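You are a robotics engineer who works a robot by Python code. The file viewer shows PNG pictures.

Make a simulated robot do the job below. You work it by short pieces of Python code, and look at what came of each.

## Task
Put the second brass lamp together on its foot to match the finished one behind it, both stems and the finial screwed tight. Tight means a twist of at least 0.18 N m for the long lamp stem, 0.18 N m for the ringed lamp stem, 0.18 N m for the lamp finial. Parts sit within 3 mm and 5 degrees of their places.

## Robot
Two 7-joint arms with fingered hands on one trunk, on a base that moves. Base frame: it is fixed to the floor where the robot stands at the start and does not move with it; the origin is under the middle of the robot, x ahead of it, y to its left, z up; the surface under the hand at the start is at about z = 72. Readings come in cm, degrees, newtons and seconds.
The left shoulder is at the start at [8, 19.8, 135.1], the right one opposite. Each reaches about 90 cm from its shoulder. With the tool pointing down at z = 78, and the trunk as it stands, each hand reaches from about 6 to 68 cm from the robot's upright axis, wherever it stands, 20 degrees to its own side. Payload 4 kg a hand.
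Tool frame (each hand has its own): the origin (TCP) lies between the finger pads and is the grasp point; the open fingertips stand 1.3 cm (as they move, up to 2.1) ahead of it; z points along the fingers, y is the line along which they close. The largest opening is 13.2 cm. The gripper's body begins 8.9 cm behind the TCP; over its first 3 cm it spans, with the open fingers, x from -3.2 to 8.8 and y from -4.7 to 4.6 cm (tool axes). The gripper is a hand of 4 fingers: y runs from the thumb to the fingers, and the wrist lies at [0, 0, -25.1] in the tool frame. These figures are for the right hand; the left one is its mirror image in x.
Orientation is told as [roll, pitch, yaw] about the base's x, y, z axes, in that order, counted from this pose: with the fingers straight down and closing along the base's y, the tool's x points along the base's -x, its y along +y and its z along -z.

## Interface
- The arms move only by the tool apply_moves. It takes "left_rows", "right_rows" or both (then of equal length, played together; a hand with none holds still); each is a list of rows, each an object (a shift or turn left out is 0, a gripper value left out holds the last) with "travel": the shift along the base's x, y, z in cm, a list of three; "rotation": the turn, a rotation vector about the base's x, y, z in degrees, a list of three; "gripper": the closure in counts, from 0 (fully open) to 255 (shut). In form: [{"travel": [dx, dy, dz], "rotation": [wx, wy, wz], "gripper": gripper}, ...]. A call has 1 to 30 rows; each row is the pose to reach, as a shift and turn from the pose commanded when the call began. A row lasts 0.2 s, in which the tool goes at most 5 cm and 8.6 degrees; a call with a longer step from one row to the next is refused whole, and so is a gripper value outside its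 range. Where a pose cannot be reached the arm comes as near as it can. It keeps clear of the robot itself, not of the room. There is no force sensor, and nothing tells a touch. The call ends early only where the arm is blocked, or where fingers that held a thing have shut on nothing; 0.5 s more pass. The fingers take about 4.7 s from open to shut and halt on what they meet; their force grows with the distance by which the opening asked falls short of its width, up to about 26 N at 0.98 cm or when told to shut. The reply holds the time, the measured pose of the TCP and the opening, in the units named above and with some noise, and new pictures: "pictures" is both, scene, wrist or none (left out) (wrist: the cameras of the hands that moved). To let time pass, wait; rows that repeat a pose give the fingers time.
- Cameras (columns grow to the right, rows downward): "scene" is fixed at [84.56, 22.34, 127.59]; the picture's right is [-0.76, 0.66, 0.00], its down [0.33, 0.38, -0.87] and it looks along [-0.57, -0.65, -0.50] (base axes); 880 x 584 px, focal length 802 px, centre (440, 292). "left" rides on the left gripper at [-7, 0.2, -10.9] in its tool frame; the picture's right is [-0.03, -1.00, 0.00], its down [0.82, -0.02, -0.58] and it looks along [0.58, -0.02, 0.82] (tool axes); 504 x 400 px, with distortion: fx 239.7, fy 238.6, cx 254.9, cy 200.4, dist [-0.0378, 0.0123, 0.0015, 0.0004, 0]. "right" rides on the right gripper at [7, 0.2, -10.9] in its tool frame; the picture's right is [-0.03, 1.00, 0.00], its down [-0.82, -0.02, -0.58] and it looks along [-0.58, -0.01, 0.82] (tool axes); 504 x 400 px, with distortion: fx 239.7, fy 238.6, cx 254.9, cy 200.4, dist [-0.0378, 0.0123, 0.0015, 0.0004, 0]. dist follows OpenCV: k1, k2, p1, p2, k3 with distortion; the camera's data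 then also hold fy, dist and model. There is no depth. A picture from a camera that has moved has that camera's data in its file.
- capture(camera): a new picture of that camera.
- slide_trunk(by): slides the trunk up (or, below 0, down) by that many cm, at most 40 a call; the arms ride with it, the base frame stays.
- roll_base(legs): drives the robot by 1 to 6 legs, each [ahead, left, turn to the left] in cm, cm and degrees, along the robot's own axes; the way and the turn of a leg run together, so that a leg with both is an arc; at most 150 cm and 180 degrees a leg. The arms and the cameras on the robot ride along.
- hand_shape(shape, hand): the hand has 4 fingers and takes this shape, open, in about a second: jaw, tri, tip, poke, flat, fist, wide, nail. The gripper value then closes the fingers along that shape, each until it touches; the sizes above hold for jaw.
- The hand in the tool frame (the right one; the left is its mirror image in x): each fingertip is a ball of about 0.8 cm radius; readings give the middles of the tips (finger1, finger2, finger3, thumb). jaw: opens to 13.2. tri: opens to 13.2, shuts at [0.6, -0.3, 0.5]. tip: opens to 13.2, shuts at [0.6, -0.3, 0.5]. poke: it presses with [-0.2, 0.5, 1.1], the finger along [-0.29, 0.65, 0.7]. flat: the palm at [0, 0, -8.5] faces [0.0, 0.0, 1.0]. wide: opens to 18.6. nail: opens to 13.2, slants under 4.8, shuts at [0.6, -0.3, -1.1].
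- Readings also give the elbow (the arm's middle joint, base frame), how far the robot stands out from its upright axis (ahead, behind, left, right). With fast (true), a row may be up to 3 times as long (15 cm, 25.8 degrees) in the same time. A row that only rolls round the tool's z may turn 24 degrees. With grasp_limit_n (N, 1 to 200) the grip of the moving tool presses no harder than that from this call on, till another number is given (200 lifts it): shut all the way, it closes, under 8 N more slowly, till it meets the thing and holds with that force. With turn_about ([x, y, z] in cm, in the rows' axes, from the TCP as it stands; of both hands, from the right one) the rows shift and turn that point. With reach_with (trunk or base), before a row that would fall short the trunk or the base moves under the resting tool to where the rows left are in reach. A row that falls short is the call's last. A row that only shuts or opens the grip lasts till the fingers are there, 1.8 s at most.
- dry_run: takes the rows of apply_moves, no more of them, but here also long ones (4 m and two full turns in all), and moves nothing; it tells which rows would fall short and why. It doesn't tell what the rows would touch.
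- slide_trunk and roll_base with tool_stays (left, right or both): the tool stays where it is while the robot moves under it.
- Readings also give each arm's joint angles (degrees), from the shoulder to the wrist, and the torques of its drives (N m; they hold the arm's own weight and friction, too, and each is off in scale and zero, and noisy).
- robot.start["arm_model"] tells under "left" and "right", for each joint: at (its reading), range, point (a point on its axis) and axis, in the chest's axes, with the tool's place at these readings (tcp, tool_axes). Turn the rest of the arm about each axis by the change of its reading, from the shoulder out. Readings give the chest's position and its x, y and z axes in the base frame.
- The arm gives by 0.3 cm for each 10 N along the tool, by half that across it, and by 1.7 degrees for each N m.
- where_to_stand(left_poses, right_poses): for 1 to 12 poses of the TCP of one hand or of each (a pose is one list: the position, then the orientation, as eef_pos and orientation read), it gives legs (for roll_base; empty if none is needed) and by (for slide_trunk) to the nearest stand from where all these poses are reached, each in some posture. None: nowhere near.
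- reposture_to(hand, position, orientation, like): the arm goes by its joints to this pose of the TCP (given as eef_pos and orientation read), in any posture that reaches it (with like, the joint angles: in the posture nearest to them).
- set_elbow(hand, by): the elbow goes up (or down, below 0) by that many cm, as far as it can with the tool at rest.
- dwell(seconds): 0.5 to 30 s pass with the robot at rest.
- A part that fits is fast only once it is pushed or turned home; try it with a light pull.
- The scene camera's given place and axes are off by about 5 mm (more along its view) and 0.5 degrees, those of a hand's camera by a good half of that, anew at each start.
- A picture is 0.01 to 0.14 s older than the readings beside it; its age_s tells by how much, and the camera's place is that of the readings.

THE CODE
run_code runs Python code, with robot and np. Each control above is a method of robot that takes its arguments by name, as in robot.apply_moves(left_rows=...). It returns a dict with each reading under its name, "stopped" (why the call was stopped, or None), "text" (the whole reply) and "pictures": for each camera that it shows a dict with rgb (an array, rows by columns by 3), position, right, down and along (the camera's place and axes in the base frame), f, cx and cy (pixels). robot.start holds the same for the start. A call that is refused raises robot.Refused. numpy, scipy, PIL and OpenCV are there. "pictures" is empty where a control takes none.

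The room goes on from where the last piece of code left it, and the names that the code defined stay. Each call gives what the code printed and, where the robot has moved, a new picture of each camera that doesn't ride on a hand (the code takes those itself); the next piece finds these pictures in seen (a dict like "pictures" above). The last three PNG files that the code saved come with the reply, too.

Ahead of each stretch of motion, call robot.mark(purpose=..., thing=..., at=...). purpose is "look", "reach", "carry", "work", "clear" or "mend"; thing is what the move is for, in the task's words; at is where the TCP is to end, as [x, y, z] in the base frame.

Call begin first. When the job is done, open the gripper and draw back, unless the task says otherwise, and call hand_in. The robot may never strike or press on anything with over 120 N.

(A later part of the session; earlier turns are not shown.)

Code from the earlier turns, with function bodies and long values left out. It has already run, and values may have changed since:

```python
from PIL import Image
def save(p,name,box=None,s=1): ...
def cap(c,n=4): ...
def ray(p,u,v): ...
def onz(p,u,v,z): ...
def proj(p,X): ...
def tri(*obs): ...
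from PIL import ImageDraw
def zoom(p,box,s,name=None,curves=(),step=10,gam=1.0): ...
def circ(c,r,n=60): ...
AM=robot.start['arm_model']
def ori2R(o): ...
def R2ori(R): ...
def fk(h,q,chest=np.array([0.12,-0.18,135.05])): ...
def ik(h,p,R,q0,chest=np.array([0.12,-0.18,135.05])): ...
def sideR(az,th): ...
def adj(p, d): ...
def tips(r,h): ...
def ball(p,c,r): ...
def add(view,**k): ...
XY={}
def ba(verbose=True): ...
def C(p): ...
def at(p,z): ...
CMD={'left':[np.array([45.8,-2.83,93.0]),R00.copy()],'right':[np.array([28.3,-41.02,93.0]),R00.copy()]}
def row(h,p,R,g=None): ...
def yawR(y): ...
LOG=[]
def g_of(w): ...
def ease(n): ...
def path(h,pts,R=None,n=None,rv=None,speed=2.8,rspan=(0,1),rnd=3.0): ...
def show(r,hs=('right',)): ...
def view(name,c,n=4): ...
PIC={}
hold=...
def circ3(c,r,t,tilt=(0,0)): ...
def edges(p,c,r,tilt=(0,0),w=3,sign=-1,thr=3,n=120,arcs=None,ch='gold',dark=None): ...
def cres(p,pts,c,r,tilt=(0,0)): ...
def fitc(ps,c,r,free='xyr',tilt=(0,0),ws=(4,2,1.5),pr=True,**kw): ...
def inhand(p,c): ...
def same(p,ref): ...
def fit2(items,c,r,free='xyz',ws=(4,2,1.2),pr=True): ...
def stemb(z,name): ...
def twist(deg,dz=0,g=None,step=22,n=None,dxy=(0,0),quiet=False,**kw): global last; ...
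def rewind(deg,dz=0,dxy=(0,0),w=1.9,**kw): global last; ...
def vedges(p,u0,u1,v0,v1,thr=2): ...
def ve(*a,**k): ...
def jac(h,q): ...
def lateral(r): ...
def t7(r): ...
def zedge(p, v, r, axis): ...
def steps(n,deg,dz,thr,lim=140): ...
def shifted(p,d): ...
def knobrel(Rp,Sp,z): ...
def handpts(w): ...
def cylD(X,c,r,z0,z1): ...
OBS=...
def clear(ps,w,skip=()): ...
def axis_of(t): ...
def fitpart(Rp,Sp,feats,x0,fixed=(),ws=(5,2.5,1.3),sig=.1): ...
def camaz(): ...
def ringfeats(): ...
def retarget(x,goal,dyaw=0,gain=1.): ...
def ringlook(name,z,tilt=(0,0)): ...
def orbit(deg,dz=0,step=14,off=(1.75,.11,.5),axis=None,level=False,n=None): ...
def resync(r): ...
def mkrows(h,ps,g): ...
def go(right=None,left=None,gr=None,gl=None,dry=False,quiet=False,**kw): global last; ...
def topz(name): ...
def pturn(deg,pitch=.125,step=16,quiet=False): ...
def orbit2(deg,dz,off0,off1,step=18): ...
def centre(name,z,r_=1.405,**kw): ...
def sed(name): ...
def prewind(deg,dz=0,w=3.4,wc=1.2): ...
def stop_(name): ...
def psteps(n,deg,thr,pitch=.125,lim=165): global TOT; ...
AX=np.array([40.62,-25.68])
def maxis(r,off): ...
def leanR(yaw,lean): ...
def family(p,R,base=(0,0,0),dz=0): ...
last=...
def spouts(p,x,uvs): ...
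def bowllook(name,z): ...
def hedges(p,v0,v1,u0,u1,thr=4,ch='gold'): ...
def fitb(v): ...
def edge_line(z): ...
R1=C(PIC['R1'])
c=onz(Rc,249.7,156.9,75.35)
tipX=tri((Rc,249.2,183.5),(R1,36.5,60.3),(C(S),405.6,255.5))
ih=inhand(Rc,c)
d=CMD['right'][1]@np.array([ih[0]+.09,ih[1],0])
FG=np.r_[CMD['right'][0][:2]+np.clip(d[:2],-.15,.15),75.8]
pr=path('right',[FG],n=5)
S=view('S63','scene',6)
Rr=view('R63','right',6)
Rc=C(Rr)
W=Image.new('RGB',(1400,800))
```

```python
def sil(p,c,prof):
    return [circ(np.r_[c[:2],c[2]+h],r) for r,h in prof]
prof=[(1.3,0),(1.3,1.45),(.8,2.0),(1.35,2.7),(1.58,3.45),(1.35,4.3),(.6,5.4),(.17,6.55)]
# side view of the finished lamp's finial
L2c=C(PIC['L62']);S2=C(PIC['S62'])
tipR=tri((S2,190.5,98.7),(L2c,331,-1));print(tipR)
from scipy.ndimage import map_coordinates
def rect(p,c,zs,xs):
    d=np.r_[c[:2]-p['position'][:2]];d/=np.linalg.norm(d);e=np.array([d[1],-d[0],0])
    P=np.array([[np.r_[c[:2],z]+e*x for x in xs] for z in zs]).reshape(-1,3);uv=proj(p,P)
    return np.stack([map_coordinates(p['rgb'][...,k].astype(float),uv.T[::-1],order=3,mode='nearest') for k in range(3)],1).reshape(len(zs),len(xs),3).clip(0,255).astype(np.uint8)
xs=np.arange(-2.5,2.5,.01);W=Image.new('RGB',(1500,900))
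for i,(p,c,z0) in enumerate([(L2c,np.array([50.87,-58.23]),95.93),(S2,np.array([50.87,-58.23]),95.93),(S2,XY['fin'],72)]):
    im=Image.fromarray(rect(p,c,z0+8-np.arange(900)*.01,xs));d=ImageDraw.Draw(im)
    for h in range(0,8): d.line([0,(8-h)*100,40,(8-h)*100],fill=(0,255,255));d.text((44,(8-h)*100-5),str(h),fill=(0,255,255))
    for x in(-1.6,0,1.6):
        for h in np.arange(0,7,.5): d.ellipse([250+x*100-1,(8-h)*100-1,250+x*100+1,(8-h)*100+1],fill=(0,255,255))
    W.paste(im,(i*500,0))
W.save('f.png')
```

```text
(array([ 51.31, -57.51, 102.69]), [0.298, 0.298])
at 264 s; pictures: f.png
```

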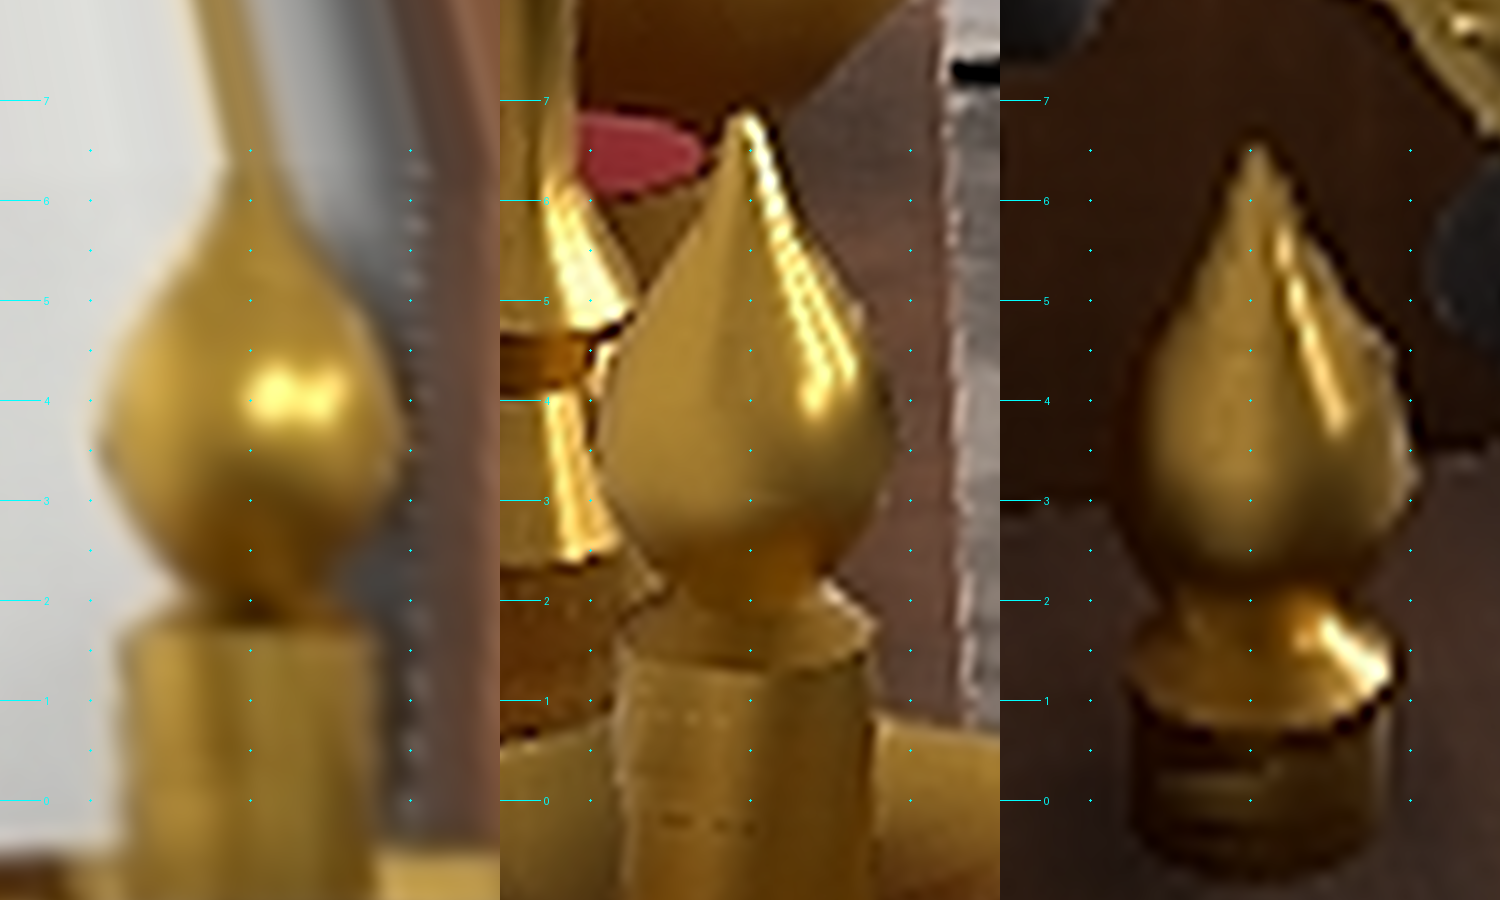

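```python
FG2=FG+[0,0.02,-.42]
robot.mark(purpose='mend',thing='lamp finial',at=[float(v) for v in FG2])
pr=path('right',[FG2],n=2)
r=go(hold('right')+pr+[pr[-1]],gr=[g_of(2.1)]*3+[255])
S=view('S64','scene',6);Rr=view('R64','right',6);Rc=C(Rr)
zoom(Rc,(170,115,330,245),6,'d.png',curves=[circ(np.r_[FG[:2],73.4],1.3),circ(np.r_[FG[:2],72],1.3),circ(np.r_[FG[:2],75.3],1.55),np.r_[FG[:2],78.55][None]],step=20,gam=.65)
W=Image.new('RGB',(1400,800))
for i,k in enumerate(['S62','S64']): W.paste(zoom(PIC[k],(372,232,442,312),10,step=10,gam=.7),(i*700,0))
W.save('b.png')
```

```text
t 267.6 stopped None chest [0.11, -0.22, 142.06]
right [27.78, -51.89, 75.27] [0.3, 0.0, 35.0] cmd [ 27.79 -51.86  75.38] [ 0.  0. 35.] w 0.22
  tips [[1.84, 0.31, 0.38], [-1.78, 0.63, 0.4], [-1.78, -0.51, 0.41], [1.9, -0.73, 0.31]]
  q [58.3, -3.0, 24.8, 55.0, 152.5, 91.9, -30.6] tau [0.5, 9.78, 11.39, 7.25, -0.15, 0.04, -0.04]
at 268 s; pictures: scene, d.png, b.png
```

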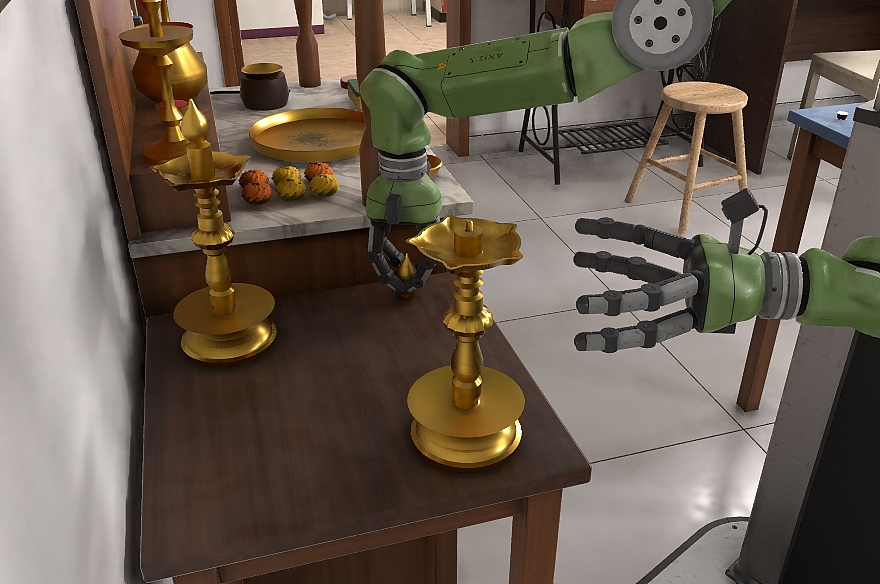

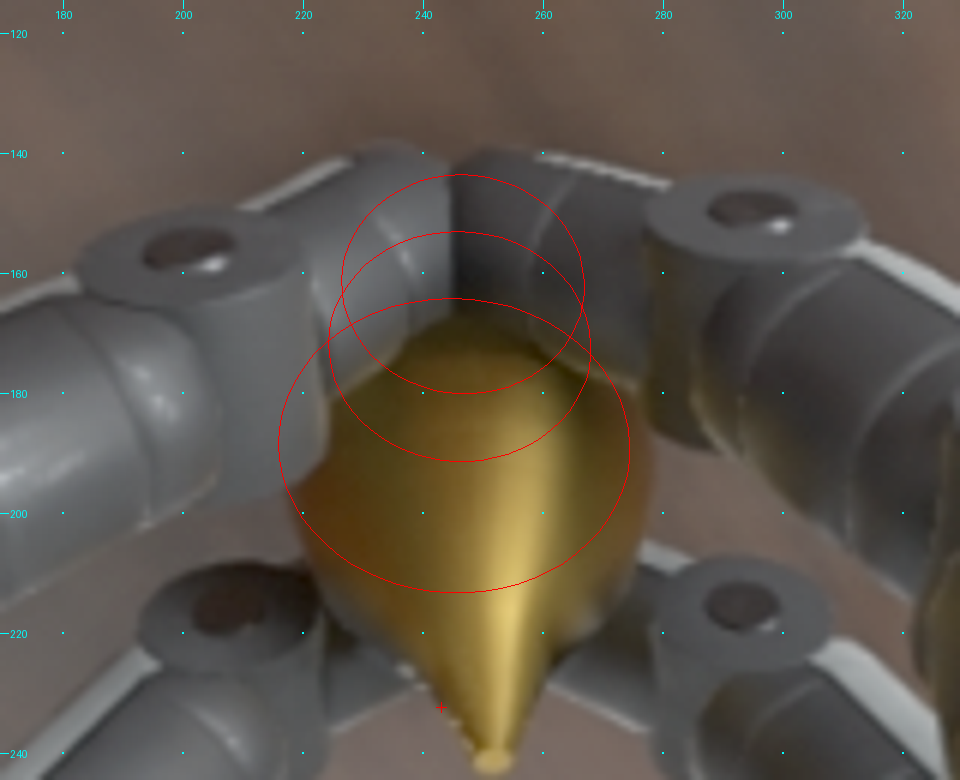

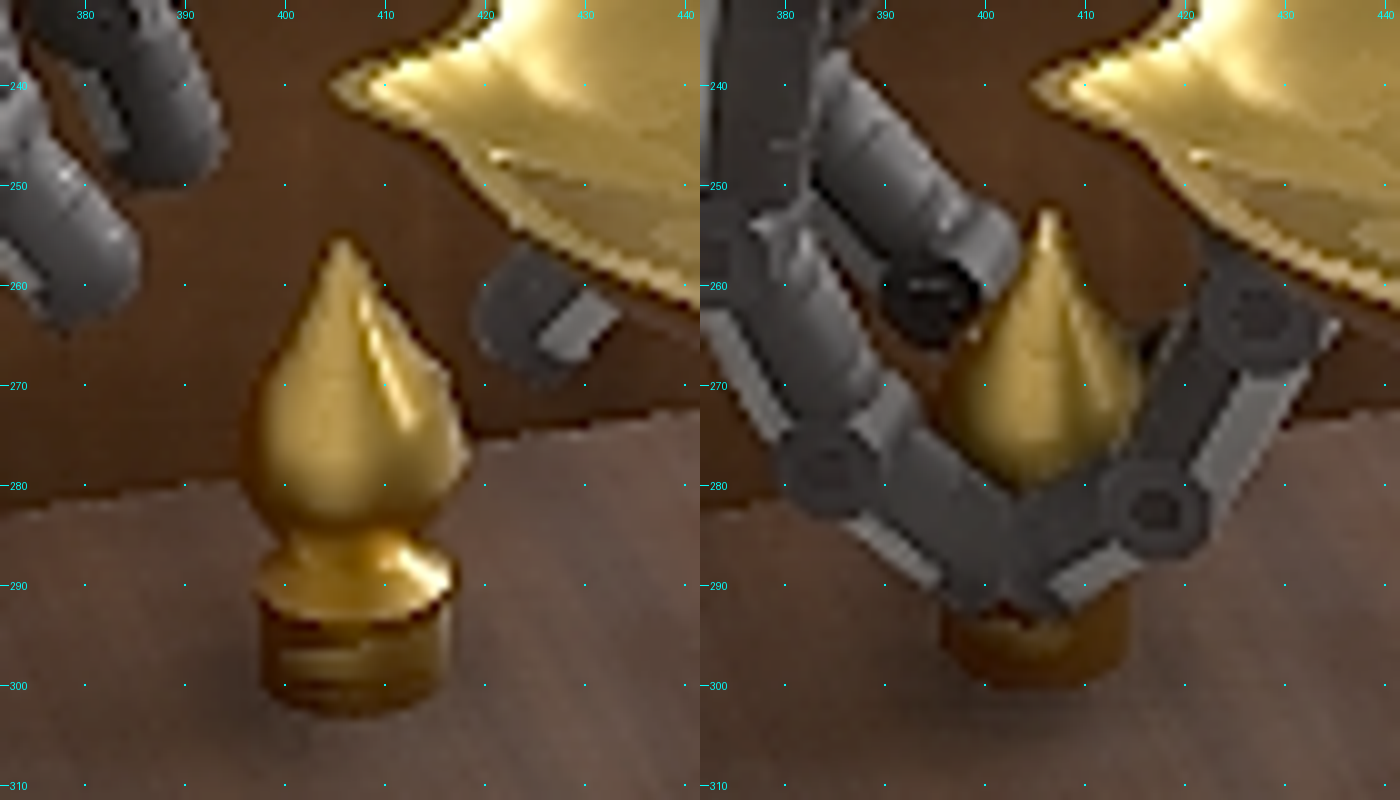

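```python
p0=CMD['right'][0];HV=np.r_[AX,100.7]
pr=path('right',[p0+[.2,.4,6],[32.5,-42,96],[37,-33,103],np.r_[AX,103],HV],rv=[0,0,115],rspan=(.2,.95),n=30,rnd=5)
print(clear(pr[3:],.3,skip=('lcam','fin')))
print('finial bottom over bowl',min(cylD((p-[0,0,3])[None],*OBS['newbowl'])[0] for p,R in pr), 'stud',[round(cylD((p-[0,0,3])[None],AX,1.7,93,96.95)[0],2) for p,R in pr[-8:]])
d=go(pr,dry=True)
if 'every row' in d['text']:
    robot.mark(purpose='carry',thing='lamp finial',at=[float(AX[0]),float(AX[1]),99.4])
    r=go(pr)
    S=view('S65','scene',6);L=view('L65','left',6);Rr=view('R65','right',6)
    W=Image.new('RGB',(1500,900));W.paste(zoom(L,(216,0,291,90),10,step=10),(0,0));W.paste(zoom(S,(432,160,507,250),10,step=10,gam=.75),(750,0));W.save('b.png')
    W=Image.new('RGB',(1400,840))
    for i,k in enumerate(['R64','R65']): W.paste(zoom(PIC[k],(200,130,300,250),7,step=20,gam=.7),(i*700,0))
    W.save('d.png')
```

```text
{'refplate': 13.27, 'refstem': 15.43, 'refbowl': 12.22, 'new': 5.75, 'stud': 2.74, 'newbowl': 4.05, 'pillar': 3.59}
finial bottom over bowl 2.4000000000000057 stud [np.float64(4.32), np.float64(3.32), np.float64(3.05), np.float64(2.82), np.float64(1.97), np.float64(1.29), np.float64(0.89), np.float64(0.75)]
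30 every row is in reach
STOPPED stopped in row 22 (right hand): the arm was blocked (arm near the robot's body); the commanded pose is now the measured one
t 272.3 stopped stopped in row 22 (right hand): the arm was blocked (arm near the robot's body); the commanded pose is now the measured one chest [0.1, -0.07, 141.95]
right [35.89, -34.98, 101.44] [0.2, 0.4, 115.0] cmd [ 35.89 -34.98 101.44] [  0.2   0.4 115. ] w 0.22
  tips [[1.84, 0.31, 0.38], [-1.78, 0.63, 0.4], [-1.78, -0.51, 0.41], [1.9, -0.73, 0.31]]
  q [28.2, -43.9, 82.9, 71.8, 123.2, 143.3, -109.7] tau [-1.69, 5.09, 14.25, 7.1, -0.18, 0.0, -0.31]
at 272 s; pictures: scene, b.png, d.png
```

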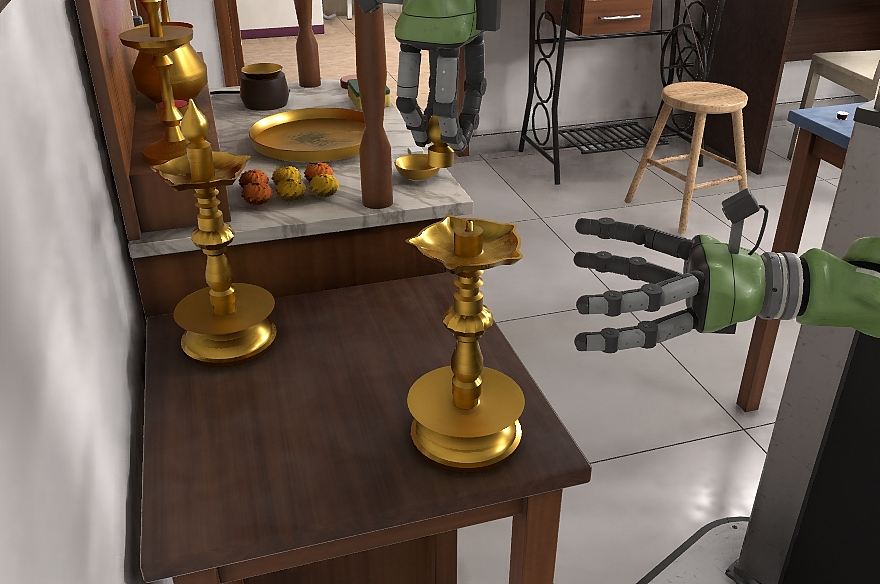

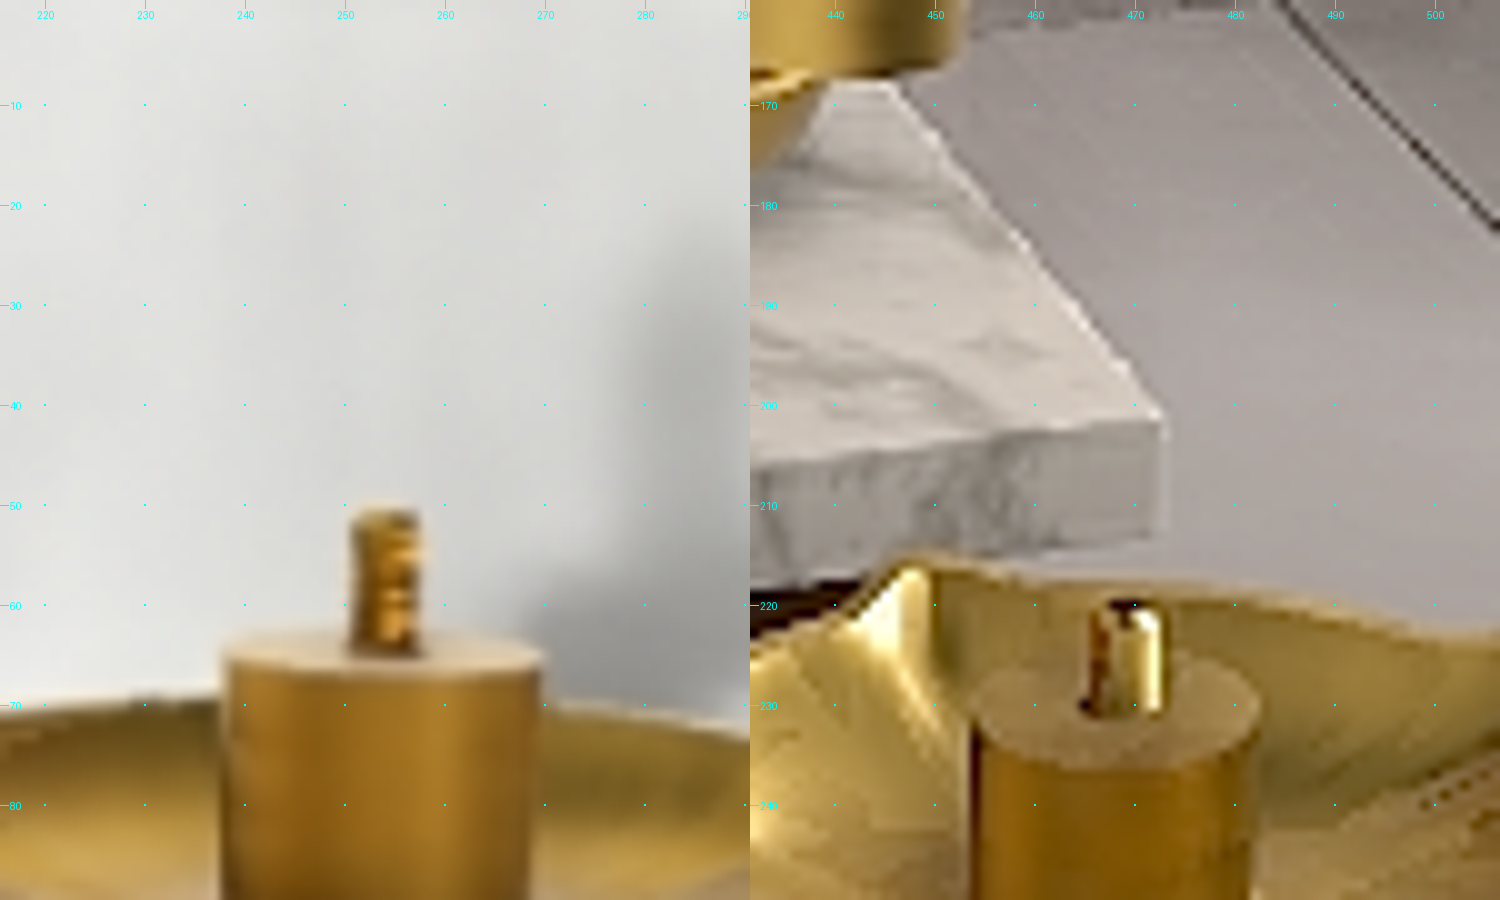

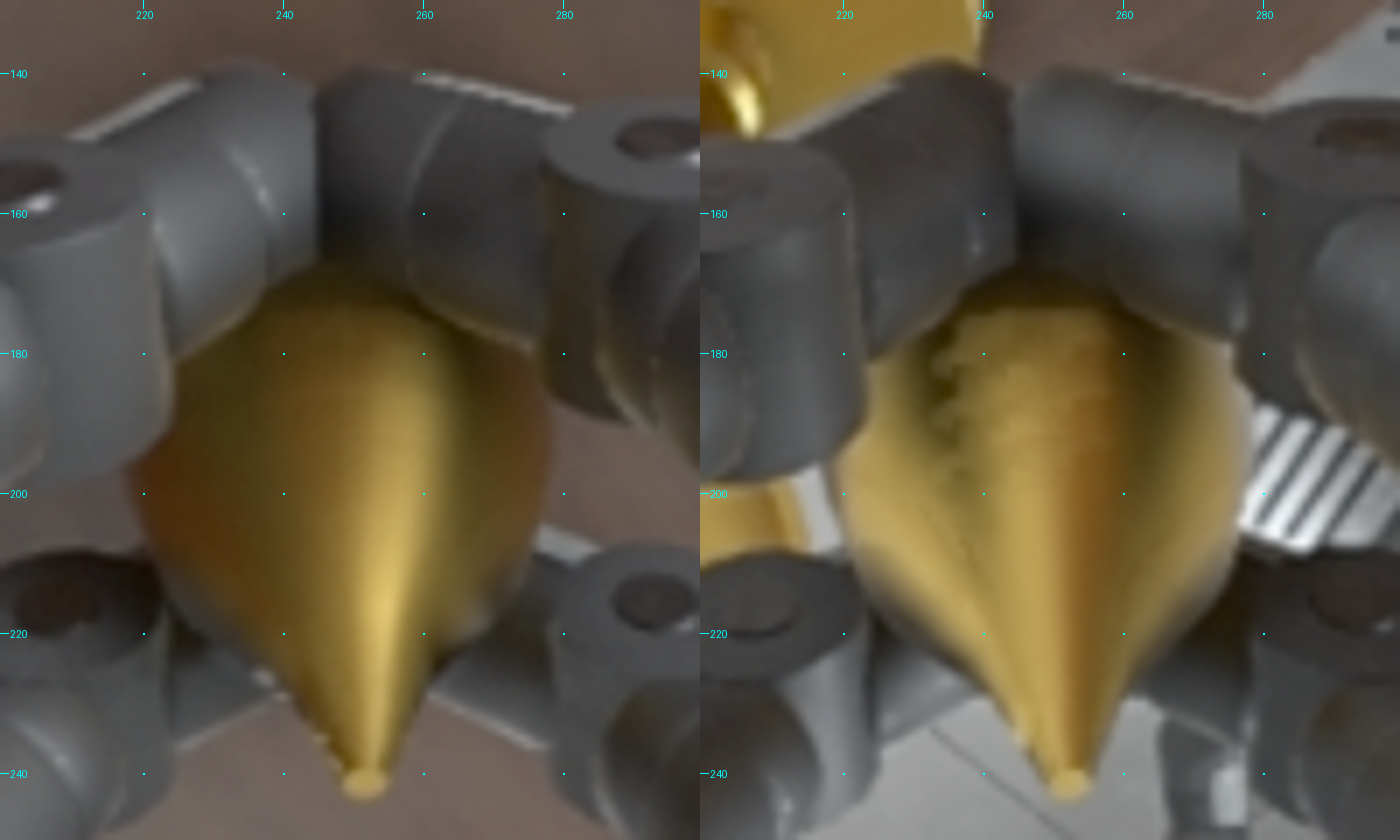

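```python
c_=robot.capture(camera='scene');print(c_['text'])
print(AM['right']['range']);print(np.array(AM['right']['axis']),np.array(AM['right']['point']),AM['right']['at'])
print('now',family(CMD['right'][0],CMD['right'][1],dz=7))
for z in (100.7,99.4,98.8):
    for base in [(0,0,0),(-5,0,0),(-10,0,0),(0,10,0)]:
        print(z,base,family(np.r_[AX,z],yawR(0),base=base,dz=7))
print([(i,r_['right_joint angles'],r_['right_joint torques'][:2]) for i,(r_,c) in enumerate(LOG) if r_['right_joint angles'][1]<-36])
```

```text
taken
[[-107.0, 107.0], [-66.0, 124.0], [-26.0, 95.0], [2.0, 147.0], [-164.0, 164.0], [-164.0, 164.0], [-172.0, 172.0]]
[[ 0.   -0.   -1.  ]
 [-0.72 -0.69 -0.  ]
 [-0.72 -0.69 -0.  ]
 [-0.72 -0.69 -0.  ]
 [ 0.64 -0.67  0.39]
 [ 0.83 -0.24 -0.5 ]
 [ 0.   -0.   -1.  ]] [[  7.79 -19.62  10.05]
 [  7.81 -19.63   0.04]
 [ -0.08 -11.36 -12.26]
 [  7.69 -19.49 -25.24]
 [ 14.87 -27.01 -24.78]
 [ 28.08 -40.86 -16.75]
 [ 28.1  -40.86 -23.75]] [46.33, -42.97, 71.69, 83.96, 120.07, 147.79, -16.28]
now [(-50, 94, 62, 134), (-46, 87, 68, 140), (-42, 80, 73, 145), (-38, 74, 78, 151), (-34, 67, 83, 158), (-30, 61, 88, 167)]
100.7 (0, 0, 0) [(-50, 102, 49, 126), (-46, 94, 57, 132), (-42, 86, 64, 138), (-38, 79, 70, 143), (-34, 72, 75, 149), (-30, 65, 81, 156), (-26, 58, 86, 164)]
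100.7 (-5, 0, 0) [(-34, 100, 33, 123), (-30, 87, 47, 132), (-26, 78, 57, 140), (-22, 69, 65, 146), (-18, 61, 72, 153)]
100.7 (-10, 0, 0) []
100.7 (0, 10, 0) [(-42, 108, 30, 118), (-38, 95, 45, 128), (-34, 86, 55, 135), (-30, 77, 63, 142), (-26, 69, 69, 148), (-22, 62, 76, 155), (-18, 54, 82, 163)]
99.4 (0, 0, 0) [(-50, 101, 47, 122), (-46, 93, 56, 128), (-42, 85, 63, 134), (-38, 77, 69, 139), (-34, 70, 75, 145), (-30, 63, 81, 151), (-26, 56, 86, 157), (-22, 49, 91, 165)]
99.4 (-5, 0, 0) [(-34, 100, 31, 119), (-30, 86, 47, 129), (-26, 76, 56, 136), (-22, 68, 64, 143), (-18, 59, 72, 149)]
99.4 (-10, 0, 0) []
99.4 (0, 10, 0) [(-42, 109, 25, 114), (-38, 94, 44, 125), (-34, 85, 54, 132), (-30, 76, 62, 138), (-26, 68, 69, 144), (-22, 60, 75, 150), (-18, 53, 81, 157)]
98.8 (0, 0, 0) [(-50, 101, 46, 120), (-46, 92, 55, 127), (-42, 84, 62, 132), (-38, 77, 69, 138), (-34, 70, 75, 143), (-30, 63, 80, 149), (-26, 56, 86, 155), (-22, 48, 91, 161), (-18, 41, 96, 170)]
98.8 (-5, 0, 0) [(-34, 100, 30, 118), (-30, 86, 46, 128), (-26, 76, 56, 135), (-22, 67, 64, 141), (-18, 59, 71, 147)]
98.8 (-10, 0, 0) []
98.8 (0, 10, 0) [(-42, 112, 21, 110), (-38, 94, 43, 123), (-34, 84, 53, 131), (-30, 75, 62, 137), (-26, 67, 69, 143), (-22, 59, 75, 148), (-18, 52, 81, 154)]
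[(19, [10.1, -36.7, 71.1, 59.4, 142.1, 114.9, -152.1], [-0.03, 6.88]), (51, [10.4, -40.4, 80.6, 66.0, 130.1, 134.8, -17.4], [-0.13, 6.33]), (52, [10.2, -39.8, 78.9, 66.3, 131.0, 133.3, -16.1], [0.12, 5.9]), (53, [10.0, -39.3, 77.0, 66.6, 132.2, 131.6, -14.8], [-0.04, 6.67]), (54, [10.0, -37.1, 71.5, 66.8, 135.6, 126.2, -11.4], [-0.41, 5.01]), (55, [10.1, -37.0, 71.4, 66.8, 135.7, 126.2, -11.4], [-0.07, 5.63]), (59, [16.3, -41.1, 82.0, 72.0, 119.1, 148.8, -166.1], [-0.09, 6.7]), (60, [6.5, -39.2, 73.2, 77.8, 117.6, 146.2, -136.7], [-0.07, 5.99]), (61, [6.6, -38.6, 70.9, 78.7, 119.2, 144.3, -135.3], [-0.14, 5.07]), (63, [8.1, -46.8, 84.3, 63.9, 135.0, 126.9, -101.3], [3.35, 6.77]), (65, [11.2, -38.7, 84.1, 55.1, 135.6, 125.2, -105.5], [0.5, 6.56]), (66, [11.3, -38.7, 84.0, 55.1, 135.6, 125.2, -105.4], [0.14, 6.24]), (68, [11.3, -38.5, 82.7, 56.6, 135.4, 125.7, -105.6], [0.29, 6.42]), (70, [11.3, -38.6, 83.5, 55.7, 135.6, 125.3, -105.2], [0.16, 6.49]), (72, [10.8, -38.3, 83.1, 55.7, 135.6, 125.2, -114.6], [-0.13, 6.34]), (94, [28.2, -43.9, 82.9, 71.8, 123.2, 143.3, -109.7], [-1.69, 5.09])]
at 272 s; pictures: none, as the robot has not moved
```

```python
for i in (59,63): print(LOG[i][0]['text'][:330].replace('\n',' | '),LOG[i][0]['right_eef_pos'],LOG[i][0]['right_joint torques'],LOG[i-1][0]['time_s'])
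print(last['text'])
print(c_.keys())
def tcp_of(p):
    Cm=np.stack([p['right'],p['down'],p['along']],1);rt=np.array([-0.0253,0.9997,-0.0008]);al=np.array([-0.5776,-0.0141,0.8162]);dn=np.cross(al,rt)
    R=Cm@np.stack([rt,dn,al],1).T;return np.array(p['position'])-R@[6.86,0.15,-10.75],R2ori(R)
print(tcp_of(PIC['R65']),tcp_of(PIC['R64']))
for k in range(3): print(tcp_of(robot.capture(camera='right')['pictures']['right']))
pr=path('right',[np.r_[AX,100.6]],R=yawR(140));d=go(pr,dry=True);print(d['text'],{k:v for k,v in d.items() if k not in('text','pictures')})
```

```text
time_s: 129.0 | left_eef_pos: [40.79, -25.69, 74.9] | left_orientation: [-2.0, -72.8, -33.6] | left_gripper_width: 11.04 | left_shape: jaw | left_fingertips: [[-1.75, 6.14, 0.51], [1.74, 6.39, 0.47], [1.76, -6.2, 0.46], [-1.91, -6.45, 0.65]] | left_joint angles: [-67.4, 19.7, -12.7, 47.5, 55.1, 39.0, 30.0] | left_joint torques: [-0.89, 13.16, [38.97, -28.95, 95.33] [-0.09, 6.7, 12.86, 7.19, -0.02, 0.03, 0.08] 124.4
time_s: 144.3 | left_eef_pos: [40.77, -25.66, 74.91] | left_orientation: [-2.8, -72.6, -32.9] | left_gripper_width: 11.02 | left_shape: jaw | left_fingertips: [[-1.75, 6.14, 0.51], [1.74, 6.39, 0.47], [1.78, -6.19, 0.64], [-1.76, -6.36, 0.5]] | left_joint angles: [-67.4, 19.6, -12.5, 47.5, 55.6, 39.0, 29.8] | left_joint torques: [-1.01, 12.12 [39.0, -24.28, 89.59] [3.35, 6.77, 13.87, 7.69, -0.54, -0.55, -0.08] 137.9
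time_s: 272.3
left_eef_pos: [33.18, -17.49, 91.62]
left_orientation: [-5.6, -87.8, -42.8]
left_gripper_width: 13.09
left_shape: jaw
left_fingertips: [[-1.93, 7.38, 0.49], [1.81, 7.43, 0.45], [1.8, -7.39, 0.48], [-1.93, -7.36, 0.52]]
left_joint angles: [-65.6, -11.8, -8.8, 85.8, 30.6, 32.5, 47.1]
left_joint torques: [-0.75, 3.04, 3.05, 6.41, -0.31, 0.5, -0.04]
left_elbow: [5.37, 25.3, 108.9]
right_eef_pos: [35.89, -34.98, 101.44]
right_orientation: [0.2, 0.4, 115.0]
right_gripper_width: 0.22
right_shape: tri
right_fingertips: [[1.84, 0.31, 0.38], [-1.78, 0.63, 0.4], [-1.78, -0.51, 0.41], [1.9, -0.73, 0.31]]
right_joint angles: [28.2, -43.9, 82.9, 71.8, 123.2, 143.3, -109.7]
right_joint torques: [-1.69, 5.09, 14.25, 7.1, -0.18, 0.0, -0.31]
right_elbow: [9.37, -20.43, 119.21]
right joints allow a turn about the tool's z of: [290.0, 0.0]
trunk travel left (down, up): [-83.0, 1.0]
robot x, y, heading: [-0.26, -0.24, 0.1]
stands out: [42.0, 27.5, 32.8, 44.0]
chest position: [0.1, -0.07, 141.95]
chest axes: [[1.0, 0.0, -0.0009], [0.0, 1.0, 0.0007], [0.0009, -0.0007, 1.0]]
stopped in row 22 (right hand): the arm was blocked (arm near the robot's body); the commanded pose is now the measured one
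dict_keys(['stopped', 'text', 'taken', 'pictures'])
(array([ 35.92, -34.95, 101.45]), array([  0.12,   0.3 , 114.74])) (array([ 27.62, -51.77,  75.3 ]), array([ 0.32,  0.14, 34.92]))
(array([ 35.92, -34.95, 101.45]), array([  0.12,   0.3 , 114.74]))
(array([ 35.92, -34.95, 101.45]), array([  0.12,   0.3 , 114.74]))
(array([ 35.92, -34.95, 101.45]), array([  0.12,   0.3 , 114.74]))
5 every row is in reach
every row is in reach
right fingertips at the last pose, as now bent (base frame): [[41.6, -27.5, 100.0], [38.7, -25.2, 99.9], [39.4, -24.5, 99.9], [42.3, -26.8, 100.0]] {'stopped': None, 'every row is in reach': '', 'right fingertips at the last pose, as now bent (base frame)': [[41.6, -27.5, 100.0], [38.7, -25.2, 99.9], [39.4, -24.5, 99.9], [42.3, -26.8, 100.0]]}
at 272 s; pictures: scene
```

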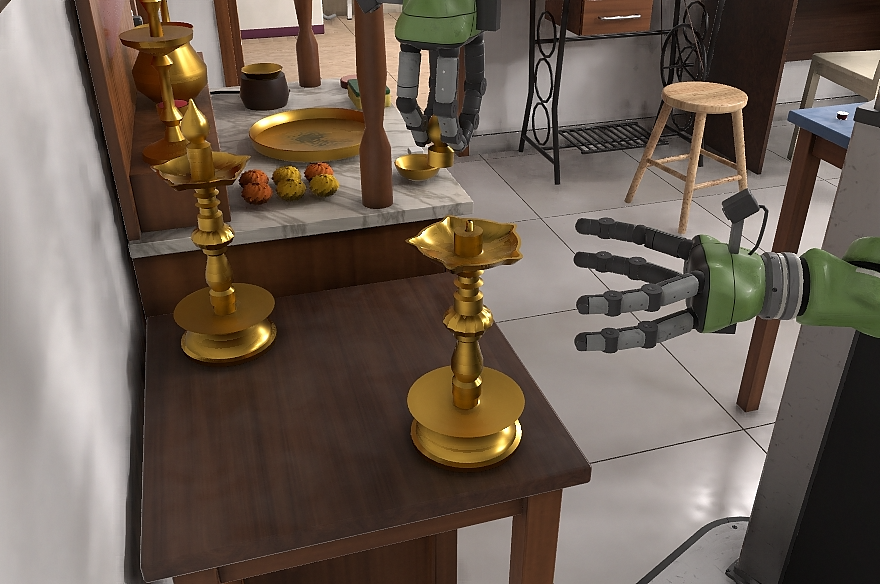

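```python
S5=C(PIC['S65']);R5=C(PIC['R65'])
tp=tri((R5,251.8,241.5),(S5,433.5,116));print('tip',tp)
for z in (98.2,98.5,98.8): print(z,proj(S5,circ(np.r_[35.9,-35,z],1.3))[:,1].max())
zoom(S5,(400,100,480,180),10,'d.png',step=10,gam=.7)
zb=np.interp(167.4,[proj(S5,circ(np.r_[35.9,-35,z],1.3))[:,1].max() for z in (100,97)],[100,97]);print('bottom',zb)
if zb>98.1:
    pr=path('right',[np.r_[AX,100.65]],R=yawR(112),n=7);d=go(pr,dry=True)
    robot.mark(purpose='carry',thing='lamp finial',at=[float(AX[0]),float(AX[1]),99.4])
    r=go(pr);print(r["right joints allow a turn about the tool's z of"])
    S=view('S66','scene',6);L=view('L66','left',6);Rr=view('R66','right',6)
    def two(L,S,f='b.png'):
        W=Image.new('RGB',(1500,900));W.paste(zoom(L,(216,0,291,90),10,step=10),(0,0));W.paste(zoom(S,(432,145,507,235),10,step=10,gam=.75),(750,0));W.save(f)
    two(L,S)
```

```text
tip (array([ 36.15, -34.75, 104.12]), [0.928, 0.928])
98.2 171.13255031574818
98.5 168.28072697036777
98.8 165.41792281342444
bottom 98.57805115348168
7 every row is in reach
t 274.7 stopped None chest [0.12, -0.05, 141.95]
right [40.34, -26.17, 100.13] [-0.1, -0.2, 110.7] cmd [ 40.62 -25.68 100.65] [  0.   0. 112.] w 0.22
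  tips [[1.84, 0.31, 0.38], [-1.78, 0.63, 0.4], [-1.78, -0.51, 0.41], [1.9, -0.73, 0.31]]
  q [11.2, -37.0, 75.4, 73.0, 122.7, 144.6, -89.2] tau [0.36, 6.99, 12.77, 7.68, 0.07, -0.1, 0.03]
[270.0, -40.0]
at 275 s; pictures: scene, d.png, b.png
```

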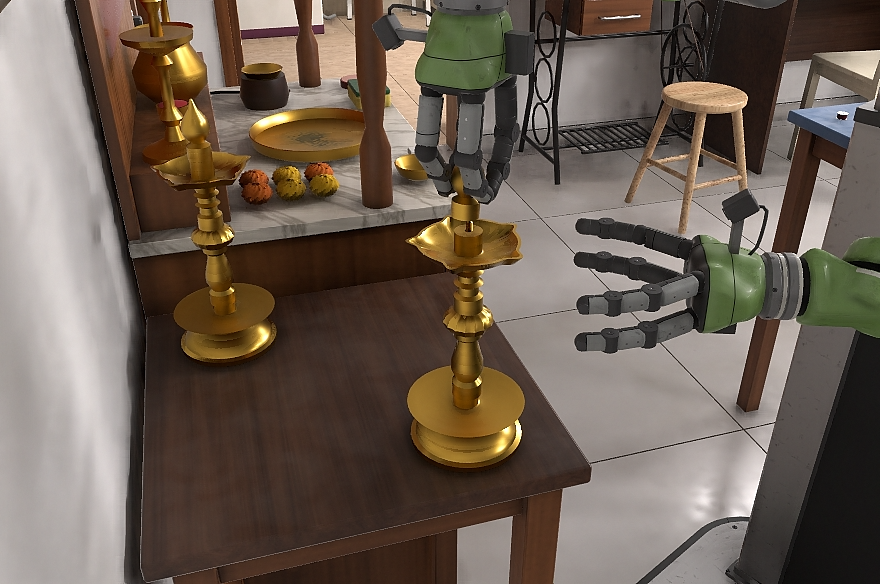

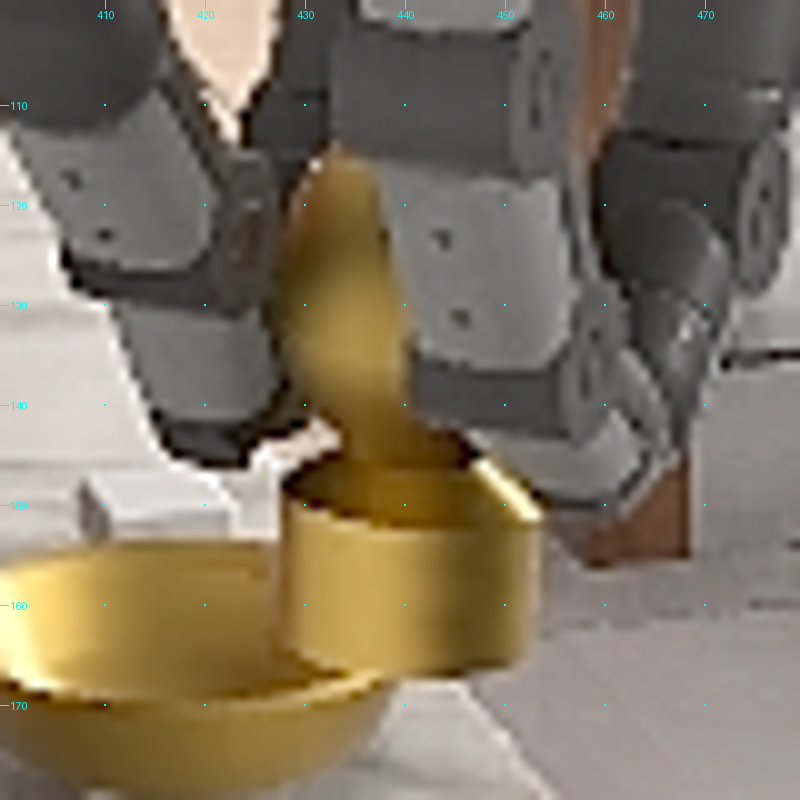

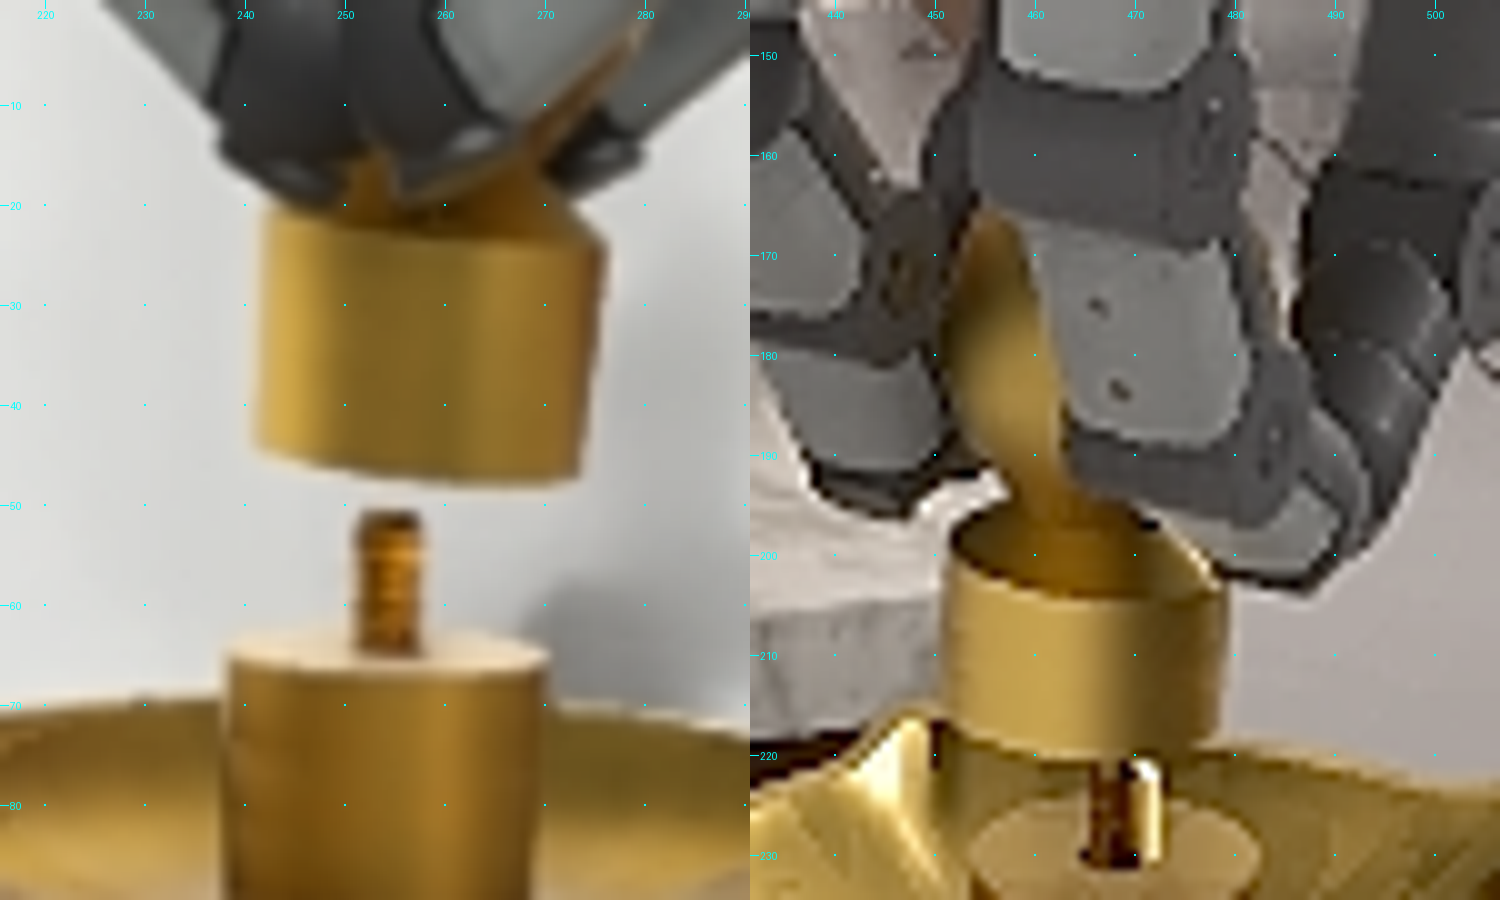

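```python
CMD['right']=[np.array([40.35,-26.17,100.08]),ori2R([-.1,-.2,110.8])]
for v in (25,29,33,37,41,53,58,69,75,83): print('L',v,hedges(L,v,v+3,232,283,thr=10))
for v in (202,206,210,213,223,227,233,238,243): print('S',v,hedges(S,v,v+3,445,488,thr=10),hedges(S,v,v+3,445,488,thr=12,ch='lum'))
for u in (243,247,252,257,262,267,271): print('Lv',u,ve(L,u,u+2,36,72))
```

```text
L 25 [(241.85, 29.7), (275.6, -18.9)]
L 29 [(241.7, 31.5), (275.0, -20.5)]
L 33 [(241.65, 31.5), (274.6, -21.4)]
L 37 [(241.5, 31.4), (274.0, -22.1)]
L 41 [(241.35, 30.9), (273.65, -22.0)]
L 53 [(251.9, 25.0), (257.35, -33.3)]
L 58 [(251.35, 23.0), (257.1, -33.6)]
L 69 [(239.2, 11.3), (269.65, -11.7)]
L 75 []
L 83 []
S 202 [(451.6, 18.8), (478.55, -15.9)] [(450.6, -59.6), (452.75, 16.7), (457.55, -14.5), (476.45, 19.6), (478.25, -21.7), (479.55, 31.6), (484.85, -14.9)]
S 206 [(451.4, 20.7), (479.35, -14.1)] [(450.45, -32.5), (452.55, 15.3), (466.75, -14.0), (477.1, 15.0), (479.45, 58.9)]
S 210 [(451.05, 20.4), (479.2, -15.0)] [(447.7, -15.1), (452.85, 15.2), (466.7, -14.3), (479.1, 42.0)]
S 213 [(451.0, 13.9), (478.75, -16.6)] [(452.8, 12.7), (466.25, -13.0), (468.0, -12.7), (478.5, 43.5)]
S 223 [(446.4, 16.8), (449.35, -18.8), (469.65, 32.1), (472.35, -21.0)] [(446.6, -47.7), (449.35, -45.3), (452.65, 14.2), (465.5, -36.5), (471.1, 71.0), (472.6, -105.4)]
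S 227 [(449.6, -13.0), (465.35, -15.0), (467.45, -10.2), (469.75, 28.4)] [(446.35, 37.6), (448.7, -41.9), (454.55, 12.7), (465.45, -53.6), (467.65, -12.0), (470.9, 82.0), (472.6, -91.2), (474.1, 15.5), (481.15, -21.4)]
S 233 [(453.35, -16.0)] [(453.5, -53.9), (455.45, 24.3), (480.3, -15.2)]
S 238 [(453.25, -13.4), (454.75, 16.1)] [(453.5, -49.6), (455.0, 12.1)]
S 243 [(454.75, 16.8)] [(453.5, -41.6), (454.95, 12.1), (481.8, 21.1)]
Lv 243 [(45.25, 16.6), (47.35, -2.5), (62.5, 6.3), (66.25, -51.1), (70.1, -2.4)]
Lv 247 [(44.0, -3.1), (46.4, 45.1), (48.4, -2.4), (61.4, 3.6), (66.6, -63.5)]
Lv 252 [(44.7, -2.1), (47.3, 55.0), (50.55, -57.9), (54.35, 11.7), (55.65, -8.3), (59.45, -4.2), (61.25, 7.8), (62.65, -6.3), (64.95, 42.0), (67.0, -30.8)]
Lv 257 [(47.65, 49.9), (50.7, -36.5), (52.85, 12.1), (54.3, 19.1), (56.0, -14.2), (57.95, 2.2), (59.5, -7.4), (61.0, 3.0), (63.05, -9.7), (65.35, 29.8), (67.0, -25.6)]
Lv 262 [(48.25, 45.7), (50.45, -2.0), (62.65, 12.7), (66.85, -45.0)]
Lv 267 [(48.25, 42.5), (55.35, -2.3), (60.9, -7.8), (63.7, 31.5), (66.55, -63.2)]
Lv 271 [(47.65, 39.9), (50.5, -2.3), (53.35, -2.7), (58.35, -12.9), (65.5, -2.1), (69.0, 4.9), (70.35, -14.3)]
at 275 s; pictures: none, as the robot has not moved
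```

```python
ST=np.array([40.58,-25.73,96.93])
x=np.r_[ST+[.125,-.436,.3],2.07,-2.72]
pt,Rt=retarget(x,ST+[0,0,.15]);print(pt,R2ori(Rt))
r=go(path('right',[pt],R=Rt,n=3))
S=view('S67','scene',6);L=view('L67','left',6);two(L,S)
def pairc(e): 
    a=[x for x in e if x[1]>0];b=[x for x in e if x[1]<0]
    return round((max(a,key=lambda x:x[1])[0]+min(b,key=lambda x:x[1])[0])/2,2) if a and b else None
for v in (27,31,35,39,43,53,58): print('L',v,pairc(hedges(L,v,v+3,232,283,thr=10)))
for v in (205,208,211,214,217,226): print('S',v,hedges(S,v,v+3,449,490,thr=10),hedges(S,v,v+3,449,490,thr=20,ch='lum'))
for u in (241,246,253,260,266): print('Lv',u,[e for e in ve(L,u,u+2,36,72) if abs(e[1])>15])
```

```text
[ 40.36 -25.63  99.94] [  3.18   0.77 110.82]
t 275.8 stopped None chest [0.12, -0.05, 141.95]
right [40.46, -25.52, 100.13] [3.2, 1.2, 110.3] cmd [ 40.36 -25.63  99.94] [  3.18   0.77 110.82] w 0.22
  tips [[1.84, 0.31, 0.38], [-1.78, 0.63, 0.4], [-1.78, -0.51, 0.41], [1.9, -0.73, 0.31]]
  q [8.0, -36.0, 77.3, 68.6, 117.9, 147.0, -88.7] tau [-0.31, 6.85, 12.86, 7.23, -0.1, 0.05, -0.03]
L 27 253.82
L 31 253.82
L 35 253.82
L 39 253.77
L 43 253.7
L 53 254.77
L 58 254.2
S 205 [(456.35, 12.7)] [(458.55, -21.1), (481.3, 32.7)]
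S 208 [(456.85, 22.2), (485.25, -13.4)] [(484.65, 23.2)]
S 211 [(456.7, 22.5), (484.85, -14.4)] [(484.55, 39.3)]
S 214 [(457.0, 18.7), (484.7, -14.8)] [(455.35, -21.7), (484.45, 44.9)]
S 217 [(449.6, -33.9), (457.55, 13.8), (484.65, -11.4)] [(449.65, -74.5), (484.35, 42.3)]
S 226 [(449.9, -12.6), (465.45, -20.5), (469.75, 30.5)] [(449.85, -25.9), (465.5, -55.8), (470.95, 83.7), (472.6, -90.6)]
Lv 241 [(49.55, 31.2), (65.85, -46.7)]
Lv 246 [(50.4, 62.8), (66.6, -62.4)]
Lv 253 [(50.7, -25.6), (65.2, 48.5), (67.0, -30.5)]
Lv 260 [(50.5, 41.1), (66.8, -34.2)]
Lv 266 [(49.85, 35.4), (63.55, 29.6), (66.6, -60.9)]
at 276 s; pictures: scene, b.png
```

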